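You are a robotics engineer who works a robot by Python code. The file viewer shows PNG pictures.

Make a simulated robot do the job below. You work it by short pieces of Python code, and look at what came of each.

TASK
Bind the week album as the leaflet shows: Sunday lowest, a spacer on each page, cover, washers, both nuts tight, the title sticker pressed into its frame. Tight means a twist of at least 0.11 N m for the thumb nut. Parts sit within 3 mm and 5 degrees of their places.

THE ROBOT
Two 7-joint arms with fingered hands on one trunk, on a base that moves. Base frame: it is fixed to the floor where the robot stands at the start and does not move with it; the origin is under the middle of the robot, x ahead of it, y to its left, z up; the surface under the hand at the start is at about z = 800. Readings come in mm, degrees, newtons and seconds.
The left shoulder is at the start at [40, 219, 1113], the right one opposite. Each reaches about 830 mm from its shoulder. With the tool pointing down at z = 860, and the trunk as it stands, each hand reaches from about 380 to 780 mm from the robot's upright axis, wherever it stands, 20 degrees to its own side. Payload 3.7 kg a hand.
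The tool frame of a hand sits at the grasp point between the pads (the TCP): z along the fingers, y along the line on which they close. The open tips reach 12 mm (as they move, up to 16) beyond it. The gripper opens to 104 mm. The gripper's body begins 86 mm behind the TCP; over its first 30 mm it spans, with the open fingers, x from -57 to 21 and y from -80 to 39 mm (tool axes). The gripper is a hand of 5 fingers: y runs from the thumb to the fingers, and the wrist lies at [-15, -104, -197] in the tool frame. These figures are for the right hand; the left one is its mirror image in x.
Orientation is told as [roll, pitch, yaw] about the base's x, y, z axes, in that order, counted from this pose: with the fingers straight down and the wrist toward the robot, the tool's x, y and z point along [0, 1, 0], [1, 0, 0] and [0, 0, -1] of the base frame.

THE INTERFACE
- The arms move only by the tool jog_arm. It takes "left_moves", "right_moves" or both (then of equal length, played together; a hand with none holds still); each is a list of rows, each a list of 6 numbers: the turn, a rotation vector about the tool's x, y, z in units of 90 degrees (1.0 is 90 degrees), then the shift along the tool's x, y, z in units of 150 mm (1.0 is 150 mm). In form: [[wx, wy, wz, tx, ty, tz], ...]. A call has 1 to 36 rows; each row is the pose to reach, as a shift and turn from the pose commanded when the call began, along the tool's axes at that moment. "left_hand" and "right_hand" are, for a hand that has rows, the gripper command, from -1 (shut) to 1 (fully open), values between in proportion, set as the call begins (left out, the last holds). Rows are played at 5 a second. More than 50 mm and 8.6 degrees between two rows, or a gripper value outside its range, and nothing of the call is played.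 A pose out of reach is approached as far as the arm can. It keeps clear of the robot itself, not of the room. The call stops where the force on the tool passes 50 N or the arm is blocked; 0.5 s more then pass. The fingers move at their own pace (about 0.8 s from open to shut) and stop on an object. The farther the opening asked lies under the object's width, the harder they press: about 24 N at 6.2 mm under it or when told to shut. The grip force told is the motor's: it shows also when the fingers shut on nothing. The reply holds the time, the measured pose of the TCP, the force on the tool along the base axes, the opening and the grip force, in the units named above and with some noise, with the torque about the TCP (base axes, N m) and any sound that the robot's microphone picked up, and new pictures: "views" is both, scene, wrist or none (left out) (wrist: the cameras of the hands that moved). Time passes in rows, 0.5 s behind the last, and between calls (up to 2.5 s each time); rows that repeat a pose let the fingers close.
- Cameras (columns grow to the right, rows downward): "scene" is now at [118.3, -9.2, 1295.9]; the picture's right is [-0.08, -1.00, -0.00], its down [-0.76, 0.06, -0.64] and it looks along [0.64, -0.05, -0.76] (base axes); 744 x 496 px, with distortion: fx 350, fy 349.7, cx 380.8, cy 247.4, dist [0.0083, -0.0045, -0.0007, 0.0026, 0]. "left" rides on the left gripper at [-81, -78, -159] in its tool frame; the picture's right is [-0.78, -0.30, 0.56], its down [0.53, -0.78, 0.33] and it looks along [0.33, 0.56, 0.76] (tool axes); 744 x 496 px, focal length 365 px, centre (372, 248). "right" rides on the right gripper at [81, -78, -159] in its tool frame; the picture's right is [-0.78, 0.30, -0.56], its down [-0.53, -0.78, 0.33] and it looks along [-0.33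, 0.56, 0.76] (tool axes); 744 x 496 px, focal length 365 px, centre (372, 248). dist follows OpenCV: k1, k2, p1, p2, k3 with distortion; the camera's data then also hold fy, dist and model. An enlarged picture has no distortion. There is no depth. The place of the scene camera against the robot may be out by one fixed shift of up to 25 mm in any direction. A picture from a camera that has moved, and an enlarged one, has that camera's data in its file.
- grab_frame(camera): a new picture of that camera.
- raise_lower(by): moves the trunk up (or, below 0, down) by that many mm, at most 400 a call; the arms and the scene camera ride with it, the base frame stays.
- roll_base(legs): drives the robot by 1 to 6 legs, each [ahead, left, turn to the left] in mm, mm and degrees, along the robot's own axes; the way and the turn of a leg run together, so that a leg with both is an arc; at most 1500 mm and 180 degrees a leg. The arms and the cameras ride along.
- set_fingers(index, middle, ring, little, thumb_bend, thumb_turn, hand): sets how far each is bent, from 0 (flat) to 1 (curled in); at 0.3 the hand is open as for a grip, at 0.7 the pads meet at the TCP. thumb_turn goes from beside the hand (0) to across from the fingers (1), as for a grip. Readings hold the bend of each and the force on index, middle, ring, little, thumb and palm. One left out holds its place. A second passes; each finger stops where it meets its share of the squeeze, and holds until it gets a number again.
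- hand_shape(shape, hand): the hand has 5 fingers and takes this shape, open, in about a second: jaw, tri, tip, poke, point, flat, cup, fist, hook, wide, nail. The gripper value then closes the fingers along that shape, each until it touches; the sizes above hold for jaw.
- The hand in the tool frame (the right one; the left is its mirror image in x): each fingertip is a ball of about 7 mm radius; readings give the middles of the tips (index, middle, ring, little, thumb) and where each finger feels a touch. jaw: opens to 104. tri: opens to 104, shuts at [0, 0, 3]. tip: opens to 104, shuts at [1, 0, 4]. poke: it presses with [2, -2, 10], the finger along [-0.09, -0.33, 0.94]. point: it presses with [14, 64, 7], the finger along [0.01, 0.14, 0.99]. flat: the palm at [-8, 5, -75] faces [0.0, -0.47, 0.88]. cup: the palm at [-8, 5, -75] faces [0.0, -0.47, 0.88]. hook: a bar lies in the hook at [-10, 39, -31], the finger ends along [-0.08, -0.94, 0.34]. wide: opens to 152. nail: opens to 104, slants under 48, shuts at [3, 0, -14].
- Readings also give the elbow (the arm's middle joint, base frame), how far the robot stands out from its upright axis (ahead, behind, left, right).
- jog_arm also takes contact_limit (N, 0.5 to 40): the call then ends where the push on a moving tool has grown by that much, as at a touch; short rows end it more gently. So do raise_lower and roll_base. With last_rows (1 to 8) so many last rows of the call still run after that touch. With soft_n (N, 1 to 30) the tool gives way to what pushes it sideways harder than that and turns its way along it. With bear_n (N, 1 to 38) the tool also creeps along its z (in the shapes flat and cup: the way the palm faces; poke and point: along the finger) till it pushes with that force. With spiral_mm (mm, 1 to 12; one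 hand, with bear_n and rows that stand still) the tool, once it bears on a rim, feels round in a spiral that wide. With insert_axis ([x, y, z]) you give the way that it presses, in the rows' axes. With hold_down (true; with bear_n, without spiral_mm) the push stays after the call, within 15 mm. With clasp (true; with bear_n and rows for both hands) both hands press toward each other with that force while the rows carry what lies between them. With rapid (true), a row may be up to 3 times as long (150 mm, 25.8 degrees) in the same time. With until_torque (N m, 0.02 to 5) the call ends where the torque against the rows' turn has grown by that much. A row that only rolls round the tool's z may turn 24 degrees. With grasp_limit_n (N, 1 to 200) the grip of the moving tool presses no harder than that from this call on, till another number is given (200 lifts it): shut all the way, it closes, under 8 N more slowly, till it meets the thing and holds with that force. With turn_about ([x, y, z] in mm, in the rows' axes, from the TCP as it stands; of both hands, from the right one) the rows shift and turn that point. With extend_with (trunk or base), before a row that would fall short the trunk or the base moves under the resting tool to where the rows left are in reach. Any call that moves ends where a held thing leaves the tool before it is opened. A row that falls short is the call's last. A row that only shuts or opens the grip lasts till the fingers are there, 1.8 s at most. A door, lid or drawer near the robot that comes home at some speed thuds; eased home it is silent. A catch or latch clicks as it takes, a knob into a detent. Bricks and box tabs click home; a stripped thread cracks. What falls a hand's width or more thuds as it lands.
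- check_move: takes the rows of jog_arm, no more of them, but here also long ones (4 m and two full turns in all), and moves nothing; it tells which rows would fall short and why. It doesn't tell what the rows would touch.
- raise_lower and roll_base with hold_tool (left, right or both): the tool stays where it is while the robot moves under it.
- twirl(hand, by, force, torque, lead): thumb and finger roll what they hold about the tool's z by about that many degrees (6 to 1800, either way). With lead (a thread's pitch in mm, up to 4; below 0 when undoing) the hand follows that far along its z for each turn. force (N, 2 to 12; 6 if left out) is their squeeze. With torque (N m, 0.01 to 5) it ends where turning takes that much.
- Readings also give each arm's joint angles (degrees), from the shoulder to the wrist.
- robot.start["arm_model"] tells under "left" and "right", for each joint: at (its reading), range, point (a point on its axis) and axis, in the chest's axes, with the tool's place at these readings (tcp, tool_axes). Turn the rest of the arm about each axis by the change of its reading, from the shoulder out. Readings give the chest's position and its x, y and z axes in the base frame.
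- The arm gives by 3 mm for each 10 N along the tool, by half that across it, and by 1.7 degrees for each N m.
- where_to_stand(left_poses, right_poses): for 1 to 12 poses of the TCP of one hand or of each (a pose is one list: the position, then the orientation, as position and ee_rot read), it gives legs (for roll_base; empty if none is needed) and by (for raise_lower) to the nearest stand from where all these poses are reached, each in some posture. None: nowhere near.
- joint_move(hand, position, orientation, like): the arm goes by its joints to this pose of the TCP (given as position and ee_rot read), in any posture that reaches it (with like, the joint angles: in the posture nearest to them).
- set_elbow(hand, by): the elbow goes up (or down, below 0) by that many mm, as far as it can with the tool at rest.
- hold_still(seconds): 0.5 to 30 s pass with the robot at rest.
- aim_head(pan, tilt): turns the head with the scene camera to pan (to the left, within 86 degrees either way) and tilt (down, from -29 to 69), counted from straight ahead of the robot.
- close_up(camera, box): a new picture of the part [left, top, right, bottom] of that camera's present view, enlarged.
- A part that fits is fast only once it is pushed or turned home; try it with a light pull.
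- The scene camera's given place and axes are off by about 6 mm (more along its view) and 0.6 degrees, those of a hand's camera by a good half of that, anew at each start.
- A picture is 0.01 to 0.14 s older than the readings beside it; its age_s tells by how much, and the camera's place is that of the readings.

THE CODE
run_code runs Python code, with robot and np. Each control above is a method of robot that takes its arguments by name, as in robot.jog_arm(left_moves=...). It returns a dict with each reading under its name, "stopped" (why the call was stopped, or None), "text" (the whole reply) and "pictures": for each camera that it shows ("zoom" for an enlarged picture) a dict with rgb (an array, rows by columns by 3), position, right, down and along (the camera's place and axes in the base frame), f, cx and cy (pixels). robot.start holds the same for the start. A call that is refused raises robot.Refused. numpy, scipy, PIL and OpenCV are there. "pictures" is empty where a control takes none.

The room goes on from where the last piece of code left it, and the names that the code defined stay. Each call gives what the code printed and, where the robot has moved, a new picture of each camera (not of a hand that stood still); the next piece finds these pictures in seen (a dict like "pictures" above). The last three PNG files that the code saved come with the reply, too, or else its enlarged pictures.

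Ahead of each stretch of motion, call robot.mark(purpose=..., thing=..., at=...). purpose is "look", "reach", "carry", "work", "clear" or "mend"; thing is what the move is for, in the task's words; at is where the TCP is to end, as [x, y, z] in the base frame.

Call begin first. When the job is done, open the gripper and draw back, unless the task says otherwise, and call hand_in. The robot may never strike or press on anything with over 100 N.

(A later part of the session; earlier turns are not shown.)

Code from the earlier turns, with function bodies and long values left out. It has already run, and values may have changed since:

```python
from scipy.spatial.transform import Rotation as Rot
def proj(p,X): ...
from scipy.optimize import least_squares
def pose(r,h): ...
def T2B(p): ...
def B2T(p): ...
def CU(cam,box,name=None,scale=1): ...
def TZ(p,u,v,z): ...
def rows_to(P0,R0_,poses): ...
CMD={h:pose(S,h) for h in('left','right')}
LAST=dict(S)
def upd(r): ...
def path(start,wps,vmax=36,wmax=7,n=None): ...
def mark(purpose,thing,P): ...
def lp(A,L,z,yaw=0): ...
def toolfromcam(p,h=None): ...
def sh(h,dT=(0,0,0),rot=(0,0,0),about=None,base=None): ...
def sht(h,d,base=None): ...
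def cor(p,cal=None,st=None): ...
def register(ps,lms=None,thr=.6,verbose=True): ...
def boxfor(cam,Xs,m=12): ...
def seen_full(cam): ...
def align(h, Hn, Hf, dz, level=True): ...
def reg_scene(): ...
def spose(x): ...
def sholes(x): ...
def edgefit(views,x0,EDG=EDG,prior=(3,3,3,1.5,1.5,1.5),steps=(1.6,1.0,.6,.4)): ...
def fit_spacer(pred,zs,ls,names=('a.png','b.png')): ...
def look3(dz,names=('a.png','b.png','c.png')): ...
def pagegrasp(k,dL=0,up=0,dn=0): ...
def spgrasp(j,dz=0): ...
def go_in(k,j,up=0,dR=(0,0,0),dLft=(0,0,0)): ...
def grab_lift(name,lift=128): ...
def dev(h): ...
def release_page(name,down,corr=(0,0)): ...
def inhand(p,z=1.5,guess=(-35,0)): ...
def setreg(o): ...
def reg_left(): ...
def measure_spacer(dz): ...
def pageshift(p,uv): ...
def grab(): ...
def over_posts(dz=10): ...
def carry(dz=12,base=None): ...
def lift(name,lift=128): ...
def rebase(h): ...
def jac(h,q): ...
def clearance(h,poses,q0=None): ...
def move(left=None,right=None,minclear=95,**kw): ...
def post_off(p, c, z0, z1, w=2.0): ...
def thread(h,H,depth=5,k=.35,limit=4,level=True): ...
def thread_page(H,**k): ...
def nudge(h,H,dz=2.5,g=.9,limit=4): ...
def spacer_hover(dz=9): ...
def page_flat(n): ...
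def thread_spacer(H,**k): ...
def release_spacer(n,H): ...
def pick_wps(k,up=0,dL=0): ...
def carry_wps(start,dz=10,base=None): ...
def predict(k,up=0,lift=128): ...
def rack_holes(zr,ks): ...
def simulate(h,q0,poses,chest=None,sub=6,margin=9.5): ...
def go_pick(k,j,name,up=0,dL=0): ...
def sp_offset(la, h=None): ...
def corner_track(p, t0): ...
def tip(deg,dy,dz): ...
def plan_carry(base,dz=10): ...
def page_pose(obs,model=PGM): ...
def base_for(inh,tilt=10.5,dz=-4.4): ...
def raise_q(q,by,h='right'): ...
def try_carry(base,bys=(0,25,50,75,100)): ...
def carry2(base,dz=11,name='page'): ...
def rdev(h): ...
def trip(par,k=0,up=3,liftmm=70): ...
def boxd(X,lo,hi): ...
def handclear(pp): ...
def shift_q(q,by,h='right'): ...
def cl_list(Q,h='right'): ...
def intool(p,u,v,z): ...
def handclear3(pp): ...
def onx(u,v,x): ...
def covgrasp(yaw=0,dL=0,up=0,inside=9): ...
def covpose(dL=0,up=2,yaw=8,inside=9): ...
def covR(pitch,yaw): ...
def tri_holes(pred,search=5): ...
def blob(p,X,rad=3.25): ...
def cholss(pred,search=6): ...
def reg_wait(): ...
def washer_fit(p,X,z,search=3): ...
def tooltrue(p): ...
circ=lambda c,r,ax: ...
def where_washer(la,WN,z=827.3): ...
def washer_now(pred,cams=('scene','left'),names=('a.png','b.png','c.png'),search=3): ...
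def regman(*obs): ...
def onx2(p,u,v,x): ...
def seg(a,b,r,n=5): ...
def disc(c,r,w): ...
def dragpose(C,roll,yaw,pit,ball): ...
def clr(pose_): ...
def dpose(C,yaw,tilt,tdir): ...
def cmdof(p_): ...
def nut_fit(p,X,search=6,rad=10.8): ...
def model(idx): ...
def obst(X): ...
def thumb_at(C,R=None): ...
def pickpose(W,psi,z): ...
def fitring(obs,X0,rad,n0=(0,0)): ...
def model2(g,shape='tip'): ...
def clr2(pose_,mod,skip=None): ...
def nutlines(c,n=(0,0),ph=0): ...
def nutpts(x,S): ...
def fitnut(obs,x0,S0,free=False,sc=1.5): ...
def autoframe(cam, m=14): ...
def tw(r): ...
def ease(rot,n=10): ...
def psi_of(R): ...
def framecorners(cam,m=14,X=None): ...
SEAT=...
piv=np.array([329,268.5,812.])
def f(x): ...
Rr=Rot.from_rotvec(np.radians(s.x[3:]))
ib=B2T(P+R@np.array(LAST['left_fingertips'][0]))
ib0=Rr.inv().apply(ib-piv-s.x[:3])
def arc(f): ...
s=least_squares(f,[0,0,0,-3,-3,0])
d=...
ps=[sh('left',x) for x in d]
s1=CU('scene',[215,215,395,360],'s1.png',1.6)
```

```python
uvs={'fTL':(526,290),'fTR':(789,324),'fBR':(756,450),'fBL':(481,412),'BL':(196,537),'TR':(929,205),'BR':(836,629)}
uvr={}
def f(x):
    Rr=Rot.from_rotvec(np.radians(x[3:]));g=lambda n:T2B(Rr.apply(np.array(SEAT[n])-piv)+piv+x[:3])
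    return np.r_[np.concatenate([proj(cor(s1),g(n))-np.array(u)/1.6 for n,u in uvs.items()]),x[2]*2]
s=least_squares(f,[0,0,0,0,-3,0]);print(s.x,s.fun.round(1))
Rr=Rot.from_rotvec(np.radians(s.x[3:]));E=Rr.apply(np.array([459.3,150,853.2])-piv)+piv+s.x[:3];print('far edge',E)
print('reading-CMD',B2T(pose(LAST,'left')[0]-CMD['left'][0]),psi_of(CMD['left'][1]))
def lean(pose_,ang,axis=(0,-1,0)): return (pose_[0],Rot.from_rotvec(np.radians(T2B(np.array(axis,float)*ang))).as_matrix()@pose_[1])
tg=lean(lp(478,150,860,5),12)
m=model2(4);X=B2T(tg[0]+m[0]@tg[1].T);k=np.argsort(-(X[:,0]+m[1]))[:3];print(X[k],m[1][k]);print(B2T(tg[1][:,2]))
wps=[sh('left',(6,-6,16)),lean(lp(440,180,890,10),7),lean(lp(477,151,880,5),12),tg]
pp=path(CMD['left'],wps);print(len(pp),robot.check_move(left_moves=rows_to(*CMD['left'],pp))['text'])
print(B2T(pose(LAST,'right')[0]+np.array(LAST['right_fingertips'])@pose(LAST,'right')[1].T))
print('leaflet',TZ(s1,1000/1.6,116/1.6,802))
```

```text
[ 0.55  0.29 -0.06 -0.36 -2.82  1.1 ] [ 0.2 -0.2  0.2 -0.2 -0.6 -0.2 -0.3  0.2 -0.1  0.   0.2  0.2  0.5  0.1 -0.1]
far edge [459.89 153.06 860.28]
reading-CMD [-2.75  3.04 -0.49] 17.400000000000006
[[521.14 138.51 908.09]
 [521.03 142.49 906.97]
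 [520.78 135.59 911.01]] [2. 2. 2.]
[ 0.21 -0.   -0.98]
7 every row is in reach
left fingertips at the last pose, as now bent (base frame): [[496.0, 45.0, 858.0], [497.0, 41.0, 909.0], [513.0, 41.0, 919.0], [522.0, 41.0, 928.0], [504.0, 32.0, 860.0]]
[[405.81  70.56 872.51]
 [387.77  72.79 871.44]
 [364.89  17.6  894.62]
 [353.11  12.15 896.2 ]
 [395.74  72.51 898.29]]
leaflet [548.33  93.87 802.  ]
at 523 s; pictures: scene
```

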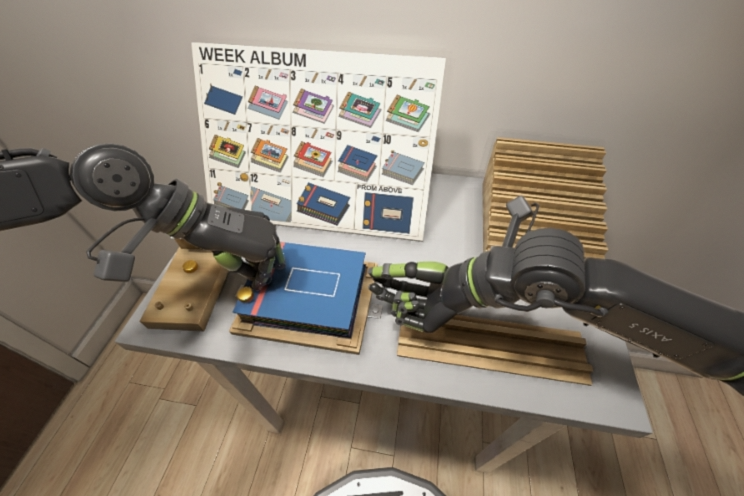

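```python
tg=lean(lp(479,150,861,5),6)
wps=[sh('left',(6,-6,16)),lean(lp(440,180,890,10),4),lean(lp(477,152,882,5),6),tg]
mark('mend','album',tg[0])
r=move(left=wps,lg=4,grasp_limit_n=20)
s1=CU('scene',[215,215,395,360],'s1.png',1.6)
rc=CU('right',[200,130,350,300],'rc.png',1.5)
```

```text
t 525.2 stopped None chest [2.4, -0.5, 1114.1]
left T [476.2 151.8 860.4] err [-2.8  1.8 -0.6] [ 0.23 -0.1   0.23] F [-0.61 -0.46  0.4 ] M [-0.04 -0.01  0.01] gap 2.0 gf 0.1 [0.1, 0.0, 0.0, 0.0, 0.0, 0.1]
   q [92.4, 29.9, -104.6, 85.0, 122.1, -48.5, -60.0] elb [ 228.  426. 1125.] tips [[-3.9, -7.8, -1.6], [8.7, -3.9, -47.9], [24.9, -7.3, -55.6], [35.6, -7.9, -62.4], [6.3, 4.0, -2.6]]
at 525 s; pictures: scene, left, s1.png, rc.png
```

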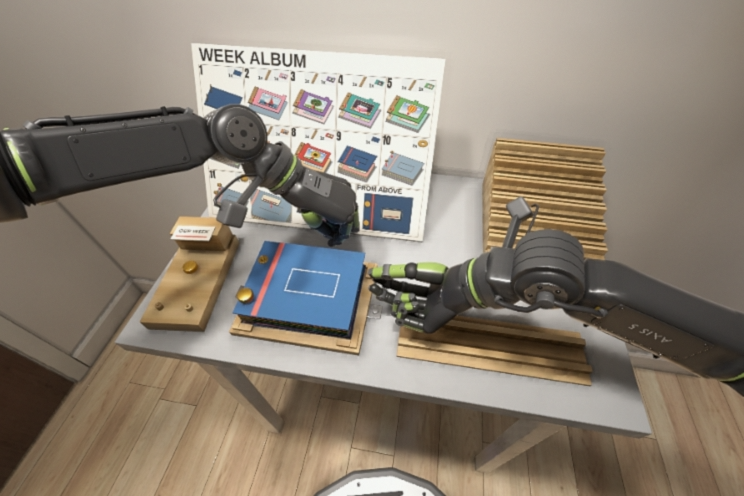

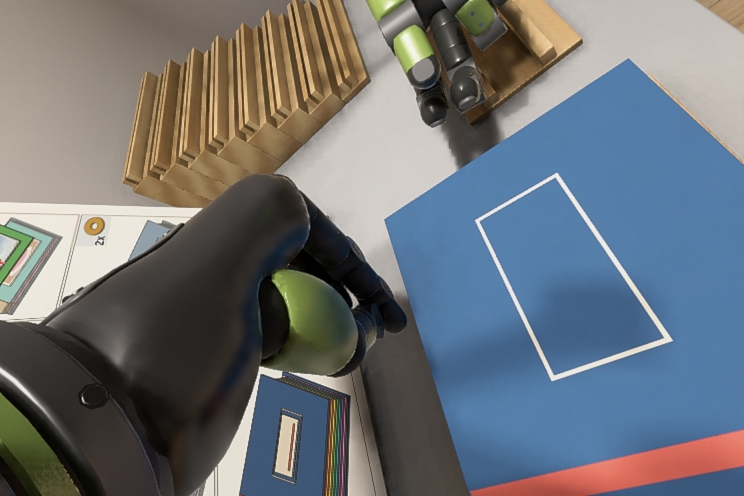

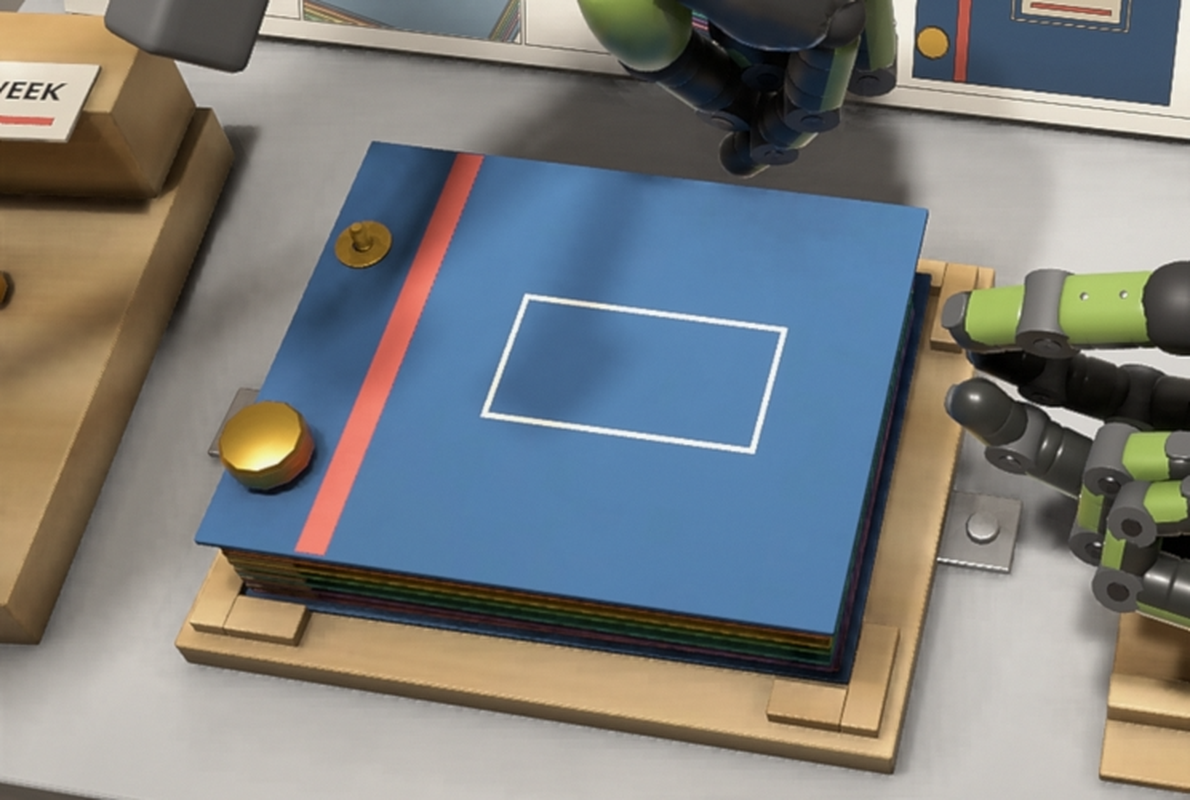

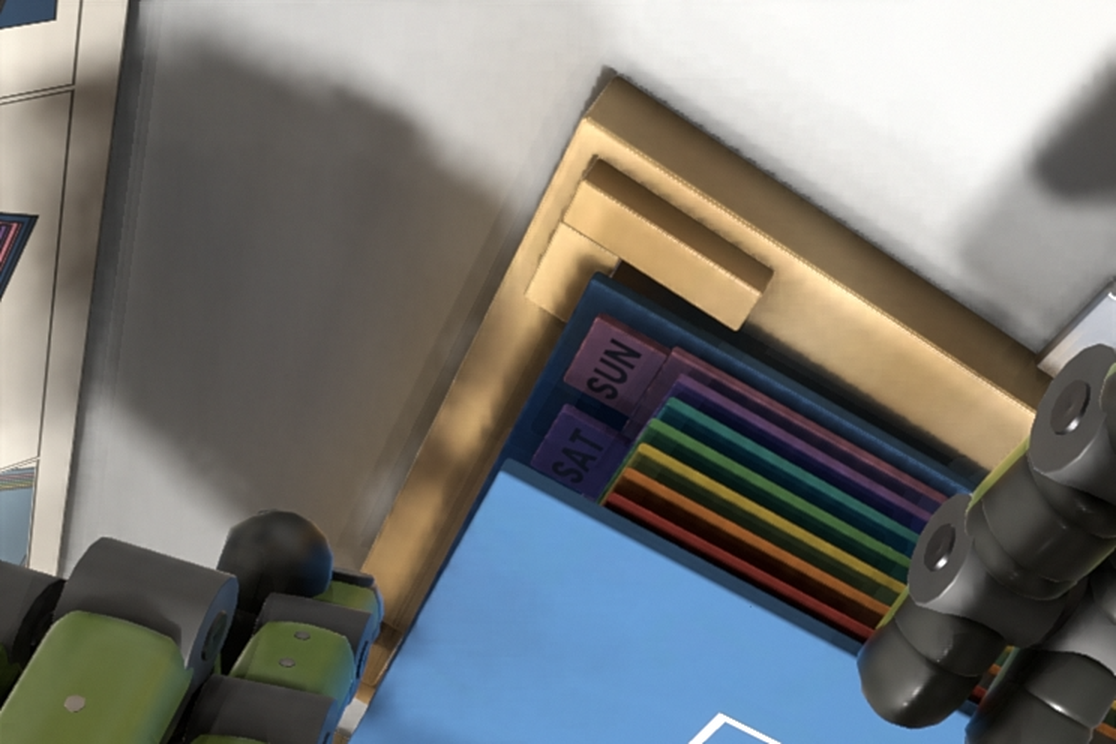

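```python
ps=[sh('left',x) for x in ((-1,0,-3),(-3,0,-5),(-5,0,-5.5),(-6.5,0,-5.5),(-8,0,-5.5),(-9.5,0,-5.5),(-11,0,-5.5),(-12,0,-5.5))]
r=move(left=ps,raw=True,contact_limit=3.5)
print([l for l in r['text'].split('\n') if 'sound' in l or 'heard' in l])
s1=CU('scene',[215,215,395,360],'s1.png',1.6)
rc=CU('right',[200,130,350,300],'rc.png',1.5)
```

```text
t 527.4 stopped stopped in row 8 (left hand): the force on the tool changed by as much as was asked; the commanded pose now lies on the row's line, as far along as the tool got chest [2.0, -1.4, 1116.3]
left T [469.96 151.21 853.6 ] err [0. 0. 0.] [0. 0. 0.] F [ 2.96 -0.31 -0.3 ] M [-0.01  0.01  0.05] gap 2.1 gf 0.1 [0.0, 0.0, 0.0, 0.0, 0.1, 0.0]
   q [92.0, 31.0, -104.8, 87.1, 120.8, -47.3, -59.0] elb [ 226.  430. 1122.] tips [[-4.0, -4.2, -1.4], [8.7, -3.9, -47.9], [24.9, -7.3, -55.6], [35.6, -7.9, -62.4], [6.5, 2.1, -2.1]]
STOP: stopped in row 8 (left hand): the force on the tool changed by as much as was asked; the commanded pose now lies on the row's line, as far along as the tool got
[]
at 527 s; pictures: scene, left, s1.png, rc.png
```

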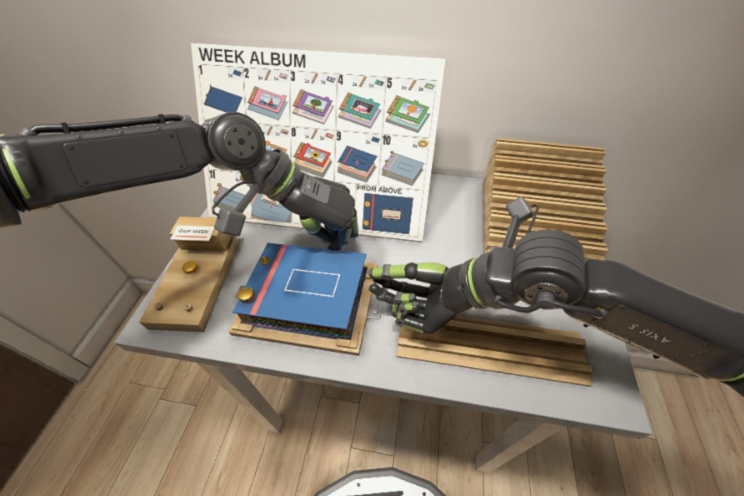

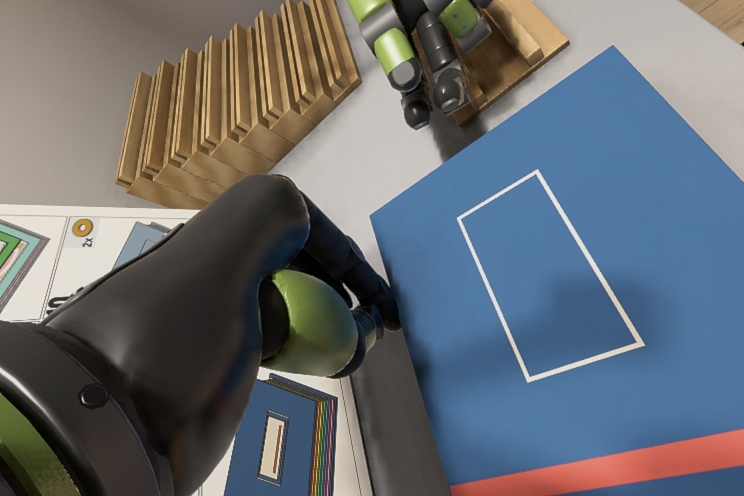

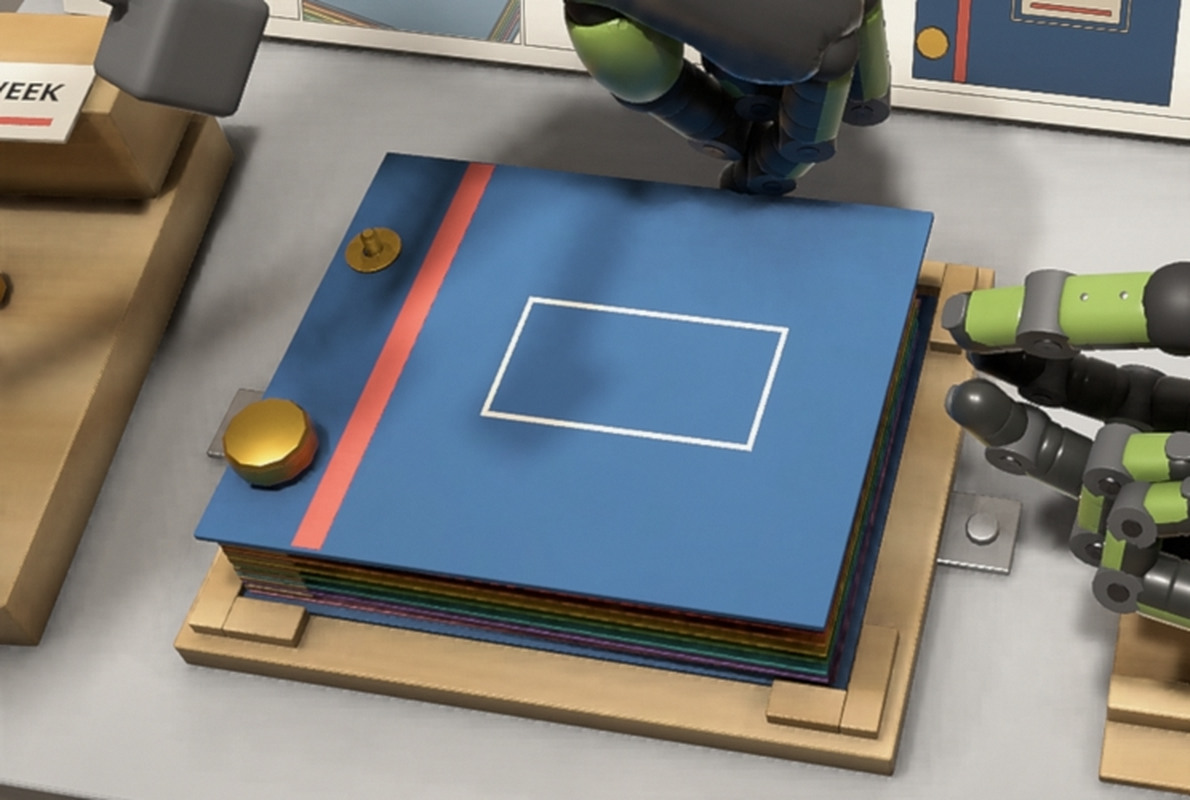

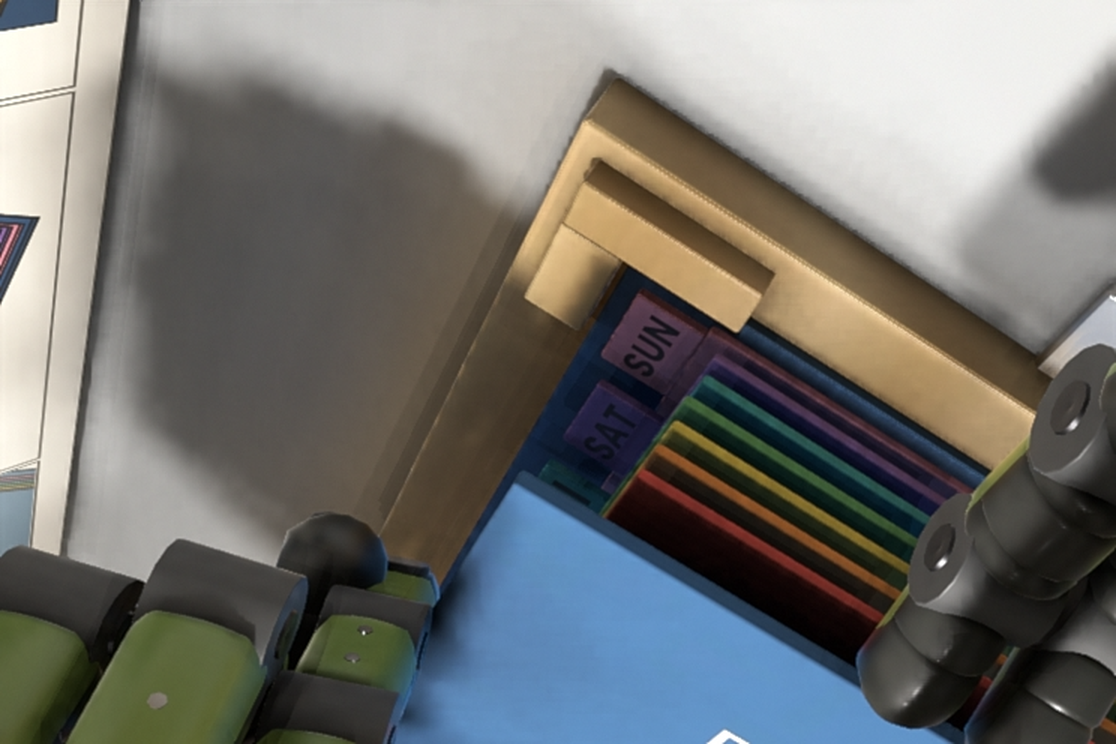

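```python
ps=[sh('left',x) for x in ((1,0,-1.5),(3,0,-3),(6,0,-3),(9,0,2))]
hov=lp(355,256,890,33)
ps+=path(ps[-1],[sh('left',(6,3,30)),lean(lp(430,200,895,20),2),hov],36,7)
print(robot.check_move(left_moves=rows_to(*CMD['left'],ps))['text'])
mark('reach','thumb nut',lp(354,257,866,33)[0])
r=move(left=ps,raw=True,lg=40,grasp_limit_n=30)
r=upd(robot.hand_shape(shape='tri',hand='left'))
print(r['left_fingertips'],r['left_finger_gap'])
p=reg_scene()
s1=CU('scene',[215,215,395,360],'s1.png',1.6)
rc=CU('right',[200,130,440,400],'rc.png',1.5)
la=CU('left',[340,250,480,380],'la.png',1.5)
```

```text
every row is in reach
left fingertips at the last pose, as now bent (base frame): [[404.0, 172.0, 889.0], [416.0, 175.0, 936.0], [430.0, 183.0, 943.0], [441.0, 188.0, 950.0], [417.0, 168.0, 890.0]]
t 530.3 stopped None chest [0.9, 0.7, 1116.3]
left T [357.44 258.51 888.7 ] err [ 2.44  2.51 -1.3 ] [-0.5  -0.32 -0.6 ] F [ 0.19 -0.36 -0.7 ] M [-0.01 -0.   -0.02] gap 40.9 gf 0.1 [0.1, 0.0, 0.0, 0.0, 0.1, 0.1]
   q [106.1, 61.4, -115.8, 117.0, 107.8, -41.3, -26.5] elb [  80.  525. 1155.] tips [[0.1, 26.6, 4.4], [7.7, -4.0, -47.2], [24.9, -7.3, -55.6], [35.6, -7.9, -62.4], [-0.5, -28.2, 2.9]]
[[-7.8, 57.3, 2.9], [9.3, 54.3, 4.0], [24.9, -7.3, -55.6], [35.6, -7.9, -62.4], [-0.4, -59.2, 2.2]] 99.9
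scene reg [ 0.04  0.04 -0.01 -0.    0.   -0.  ] {'c1': 1.1, 'c2': 0.1, 'c3': 0.1, 'jNL': 0.4}
at 531 s; pictures: scene, left, s1.png, rc.png, la.png
```

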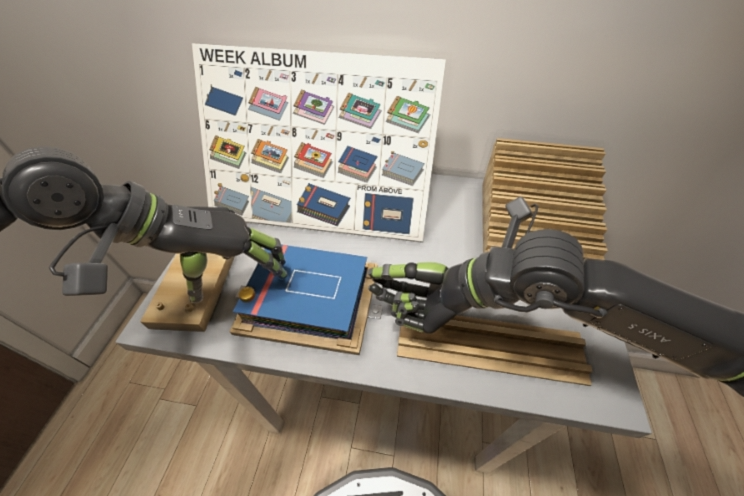

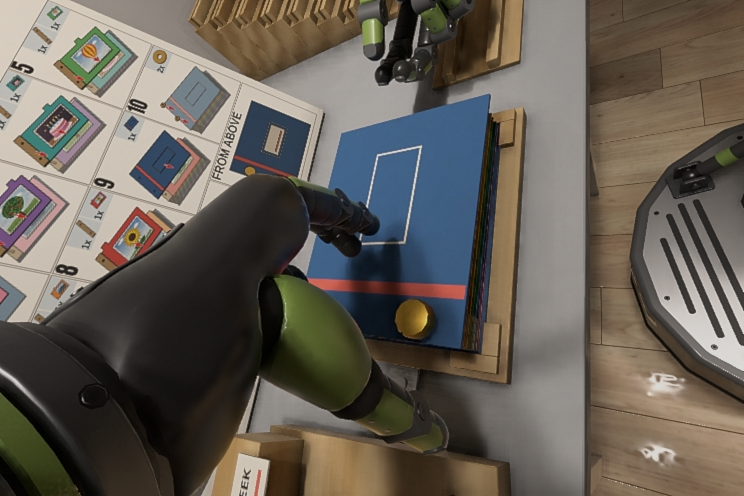

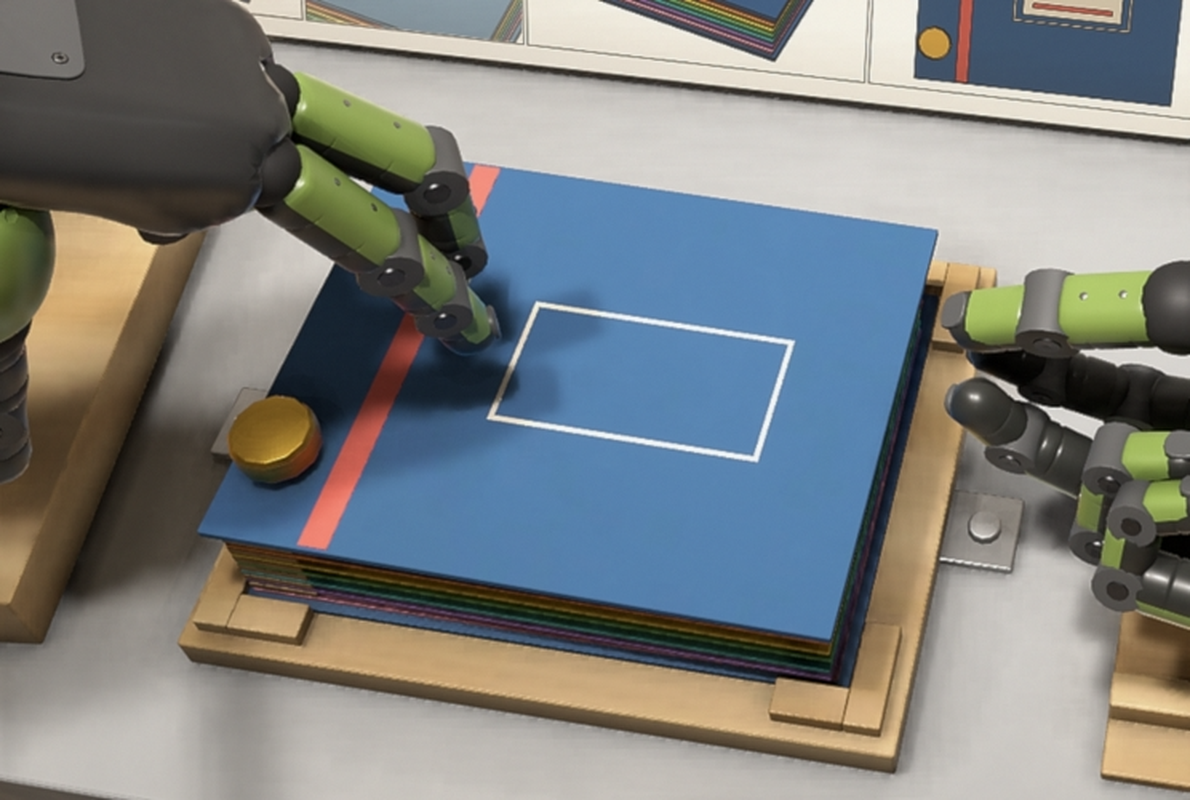

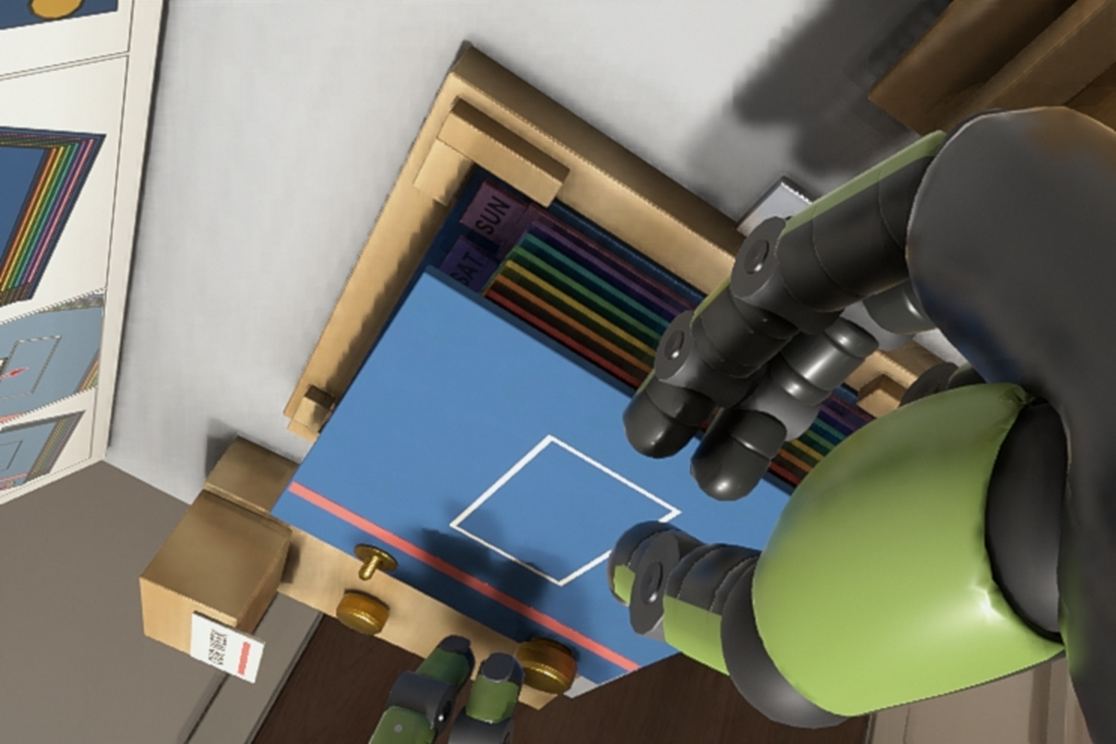

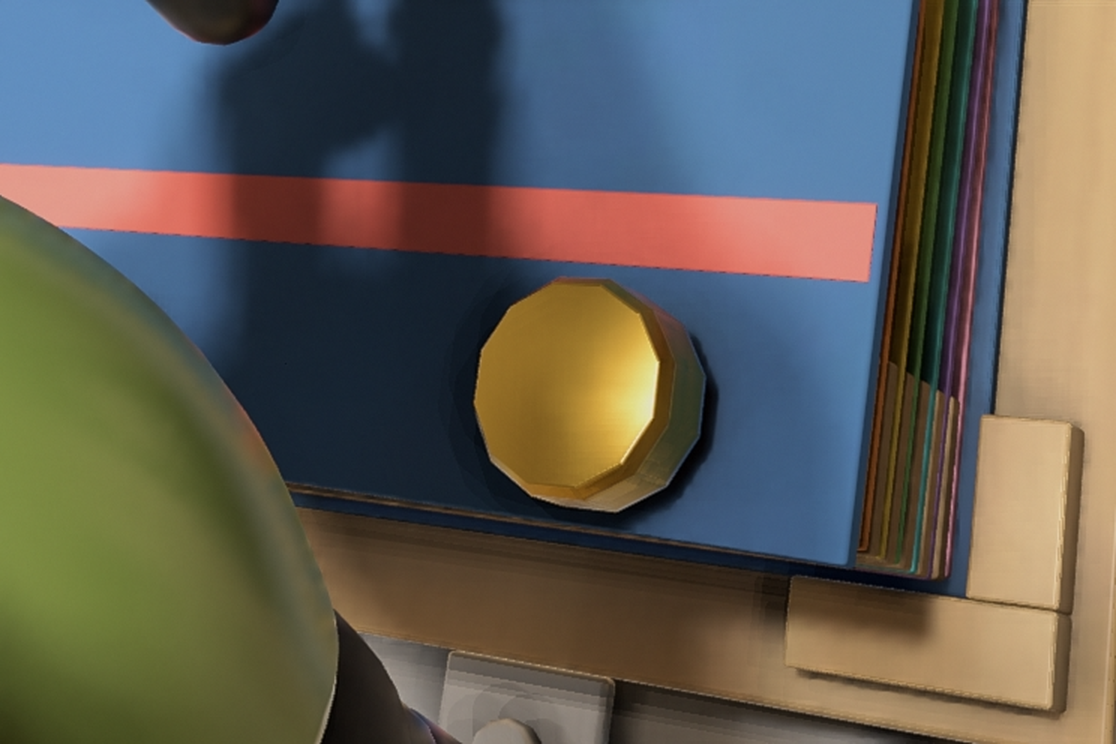

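```python
top=np.array([(475,400),(483,346),(513,302),(558,280),(602,284),(639,313),(658,359),(654,412),(624,460),(577,486),(528,485),(490,455)])/1.5
def nut_tool(la,top,z=865):
    N=np.array([TZ(la,u,v,z) for u,v in top]);c=N.mean(0);Pt,Rt=toolfromcam(la)
    ph=np.degrees(np.angle(np.exp(12j*np.arctan2(*(N[:,:2]-c[:2]).T[::-1])).mean()))/12
    print('nut',c,'r',np.linalg.norm(N-c,axis=1).mean().round(2),'phase',round(ph%30,1),'tcp',B2T(Pt),'tool',Rt.T@(T2B(c)-Pt),'psi',round(psi_of(Rt),1));return c,c-B2T(Pt)
c,way=nut_tool(la,top)
sa=CU('scene',boxfor('scene',[T2B([340,285,850]),T2B([375,230,885])],8),'a.png',1.5)
print(TZ(s1,272/1.6,431/1.6,865))
```

```text
nut [355.52 257.68 865.  ] r 10.6 phase 15.4 tcp [356.5  261.31 888.24] tool [-2.74  2.44 23.25] psi 32.3
[354.98 257.16 865.  ]
at 531 s; pictures: a.png
```

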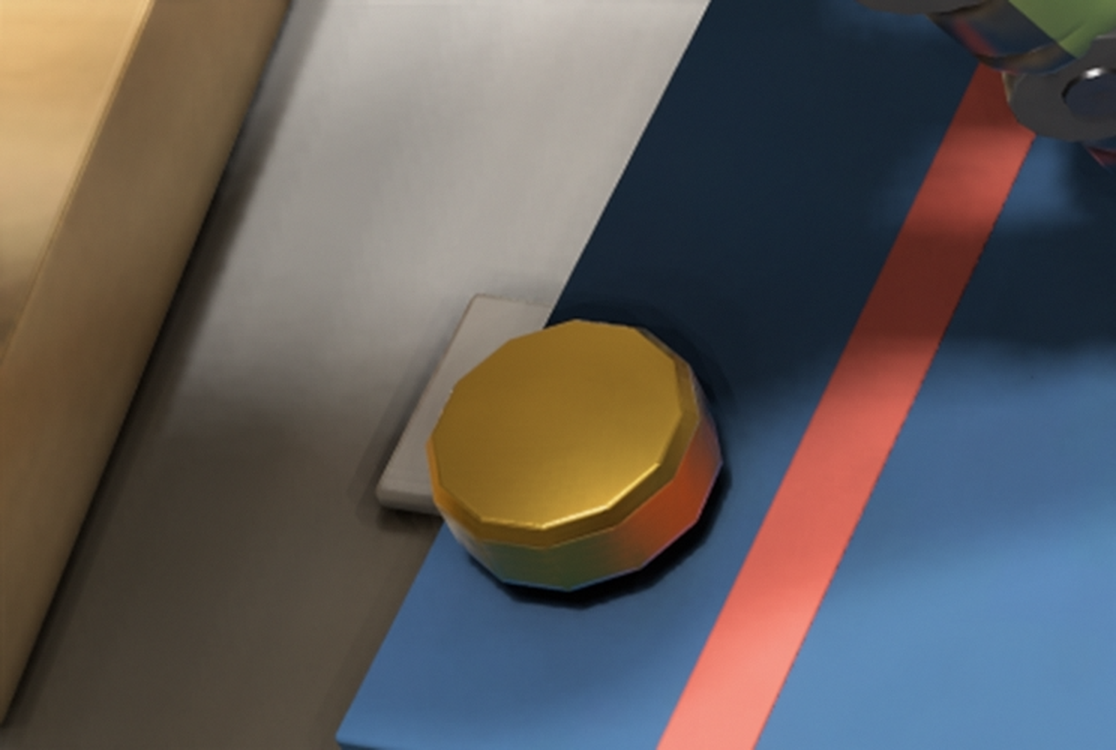

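```python
xT=B2T(CMD['left'][1][:,0])
ps=[sh('left',(-1.2*f,-3.6*f,dz),rot=np.array([0,0,-2*f])-4*f*xT) for f,dz in ((.3,-1),(.6,-4),(.9,-9),(1,-15),(1,-20),(1,-22.5))]
r=move(left=ps,raw=True,lg=33,contact_limit=3)
la=CU('left',[330,250,450,380],'la.png',1.5)
p=reg_scene()
sa=CU('scene',boxfor('scene',[T2B([340,285,850]),T2B([375,230,885])],8),'a.png',1.5)
rb=CU('right',[265,335,330,395],'ra.png',1.5)
```

```text
t 532.9 stopped None chest [1.0, 0.6, 1116.3]
left T [355.17 254.77 864.8 ] err [ 1.37  2.37 -2.7 ] [-0.14  0.23 -0.62] F [ 0.1   0.44 -0.1 ] M [-0.01 -0.   -0.01] gap 33.4 gf 0.1 [0.0, 0.1, 0.1, 0.1, 0.0, 0.0]
   q [100.3, 62.9, -114.8, 116.3, 110.0, -37.0, -34.1] elb [  80.  523. 1138.] tips [[-8.4, 22.6, 3.8], [9.1, 23.1, 3.7], [24.9, -7.3, -55.6], [35.6, -7.9, -62.4], [0.2, -22.8, 2.1]]
scene reg [ 0.05  0.07 -0.02 -0.01  0.   -0.  ] {'c1': 1.1, 'c2': 0.1, 'c3': 0.1, 'jNL': 0.1}
at 533 s; pictures: scene, left, la.png, a.png, ra.png
```

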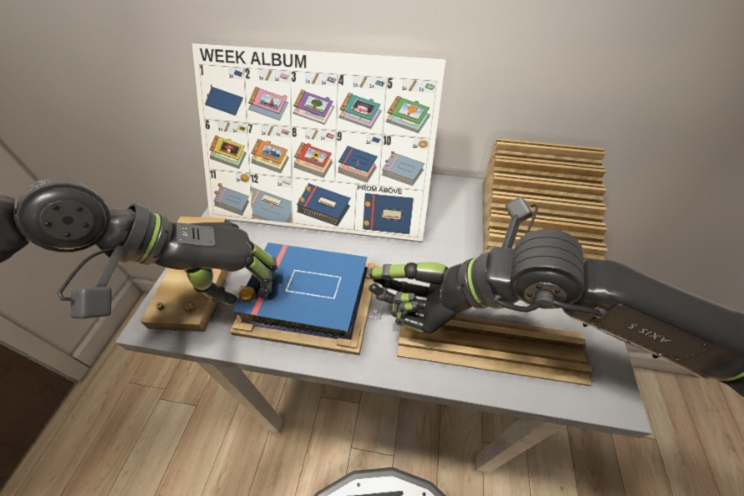

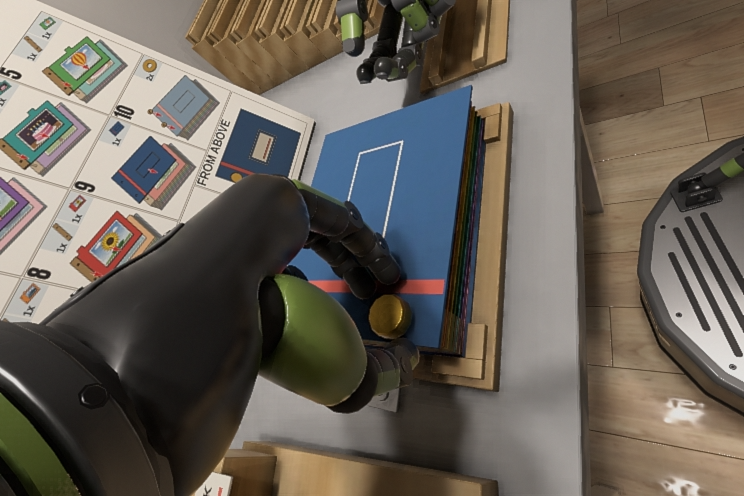

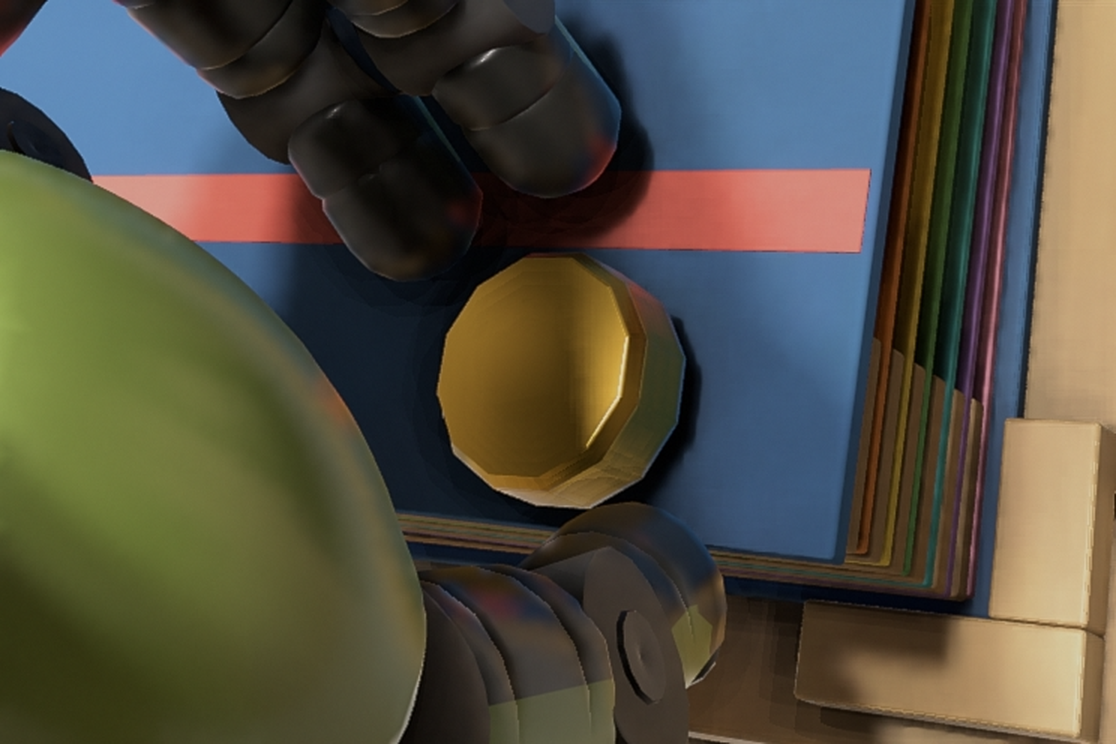

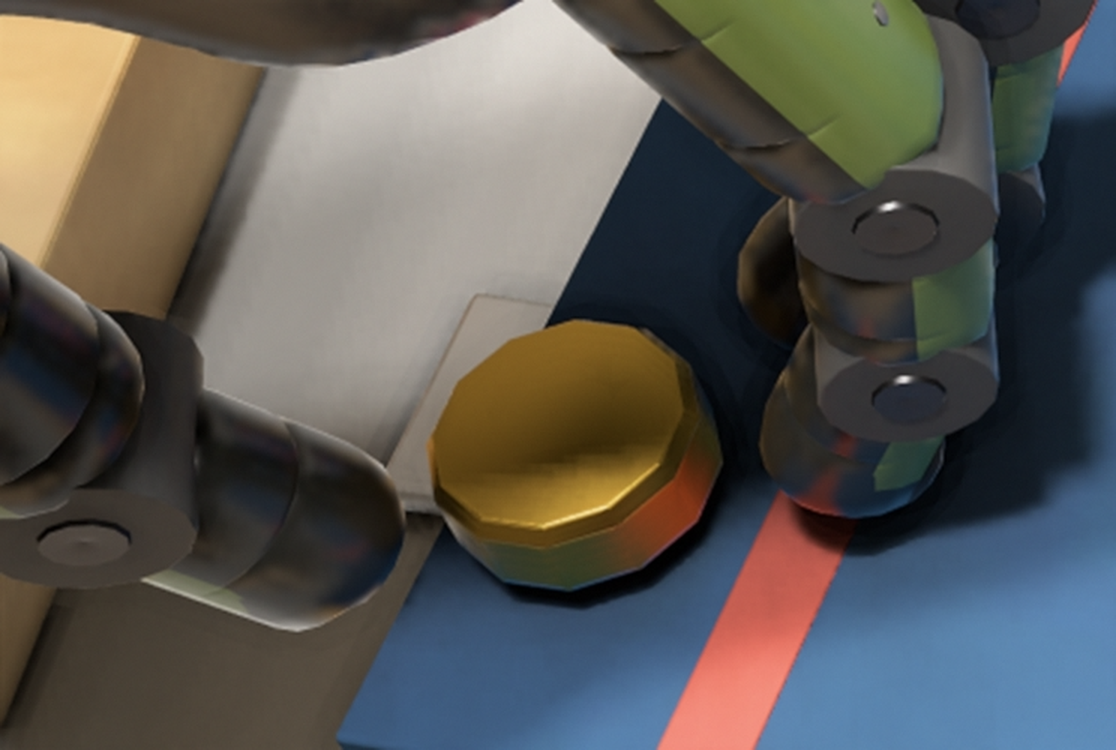

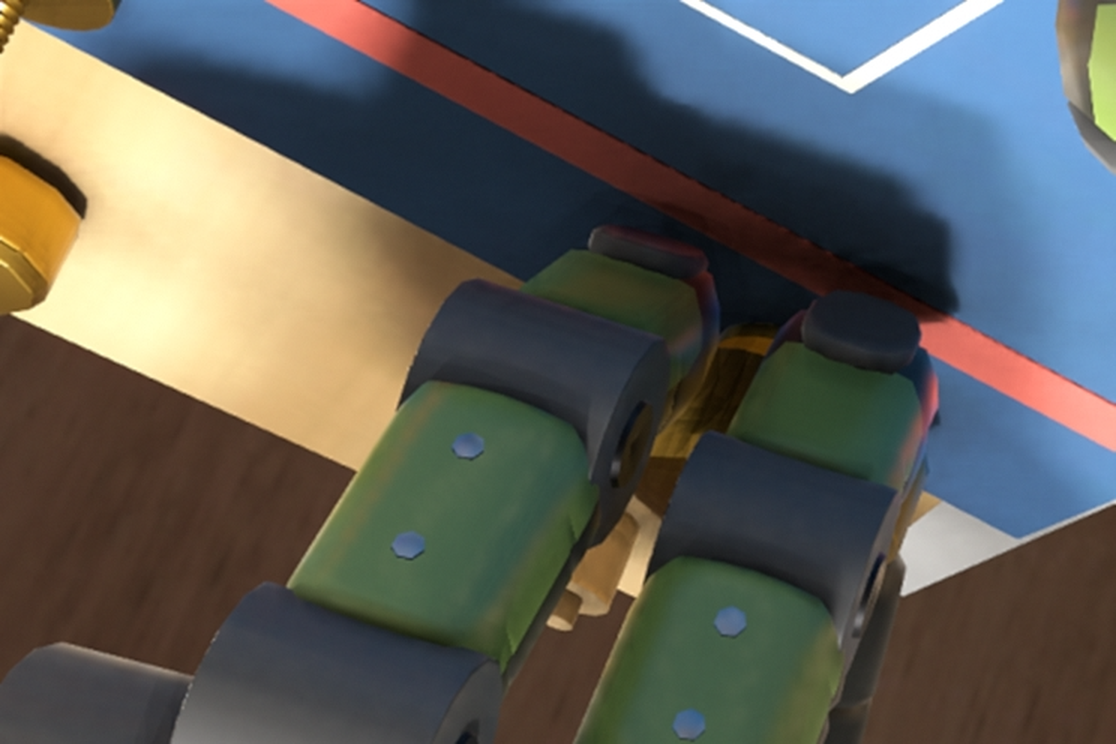

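```python
t=sht('left',(0.5,0,0))
r=move(left=[t]*8,raw=True,lg=0,grasp_limit_n=20)
print(r.get('left_mean force'),r['left_moment'])
la=CU('left',[330,250,450,380],'la.png',1.5)
sa=CU('scene',boxfor('scene',[T2B([340,285,850]),T2B([375,230,885])],8),'a.png',1.5)
rb=CU('right',[265,335,330,395],'ra.png',1.5)
```

```text
t 535.4 stopped None chest [1.2, 0.7, 1116.3]
left T [355.74 257.48 863.9 ] err [ 1.51  4.82 -3.6 ] [-0.    0.2  -0.61] F [ 0.63 -0.05 -0.8 ] M [ 0.04 -0.01 -0.05] gap 14.9 gf 14.5 [8.0, 6.3, 0.0, 0.0, 12.5, 0.0]
   q [100.3, 62.8, -114.7, 116.1, 110.0, -37.0, -34.3] elb [  80.  523. 1138.] tips [[-9.2, 13.8, 4.0], [9.9, 11.9, 3.1], [24.7, -6.4, -65.1], [36.3, -5.9, -69.8], [-0.9, -15.5, 1.4]]
  >> left_touch: [[-7.3, 10.1, 1.9], [5.8, 9.2, 2.2], -, -, [0.1, -9.8, 2.3]]
[0.09, 0.11, 0.09] [0.04, -0.02, -0.05]
at 536 s; pictures: scene, left, la.png, a.png, ra.png
```

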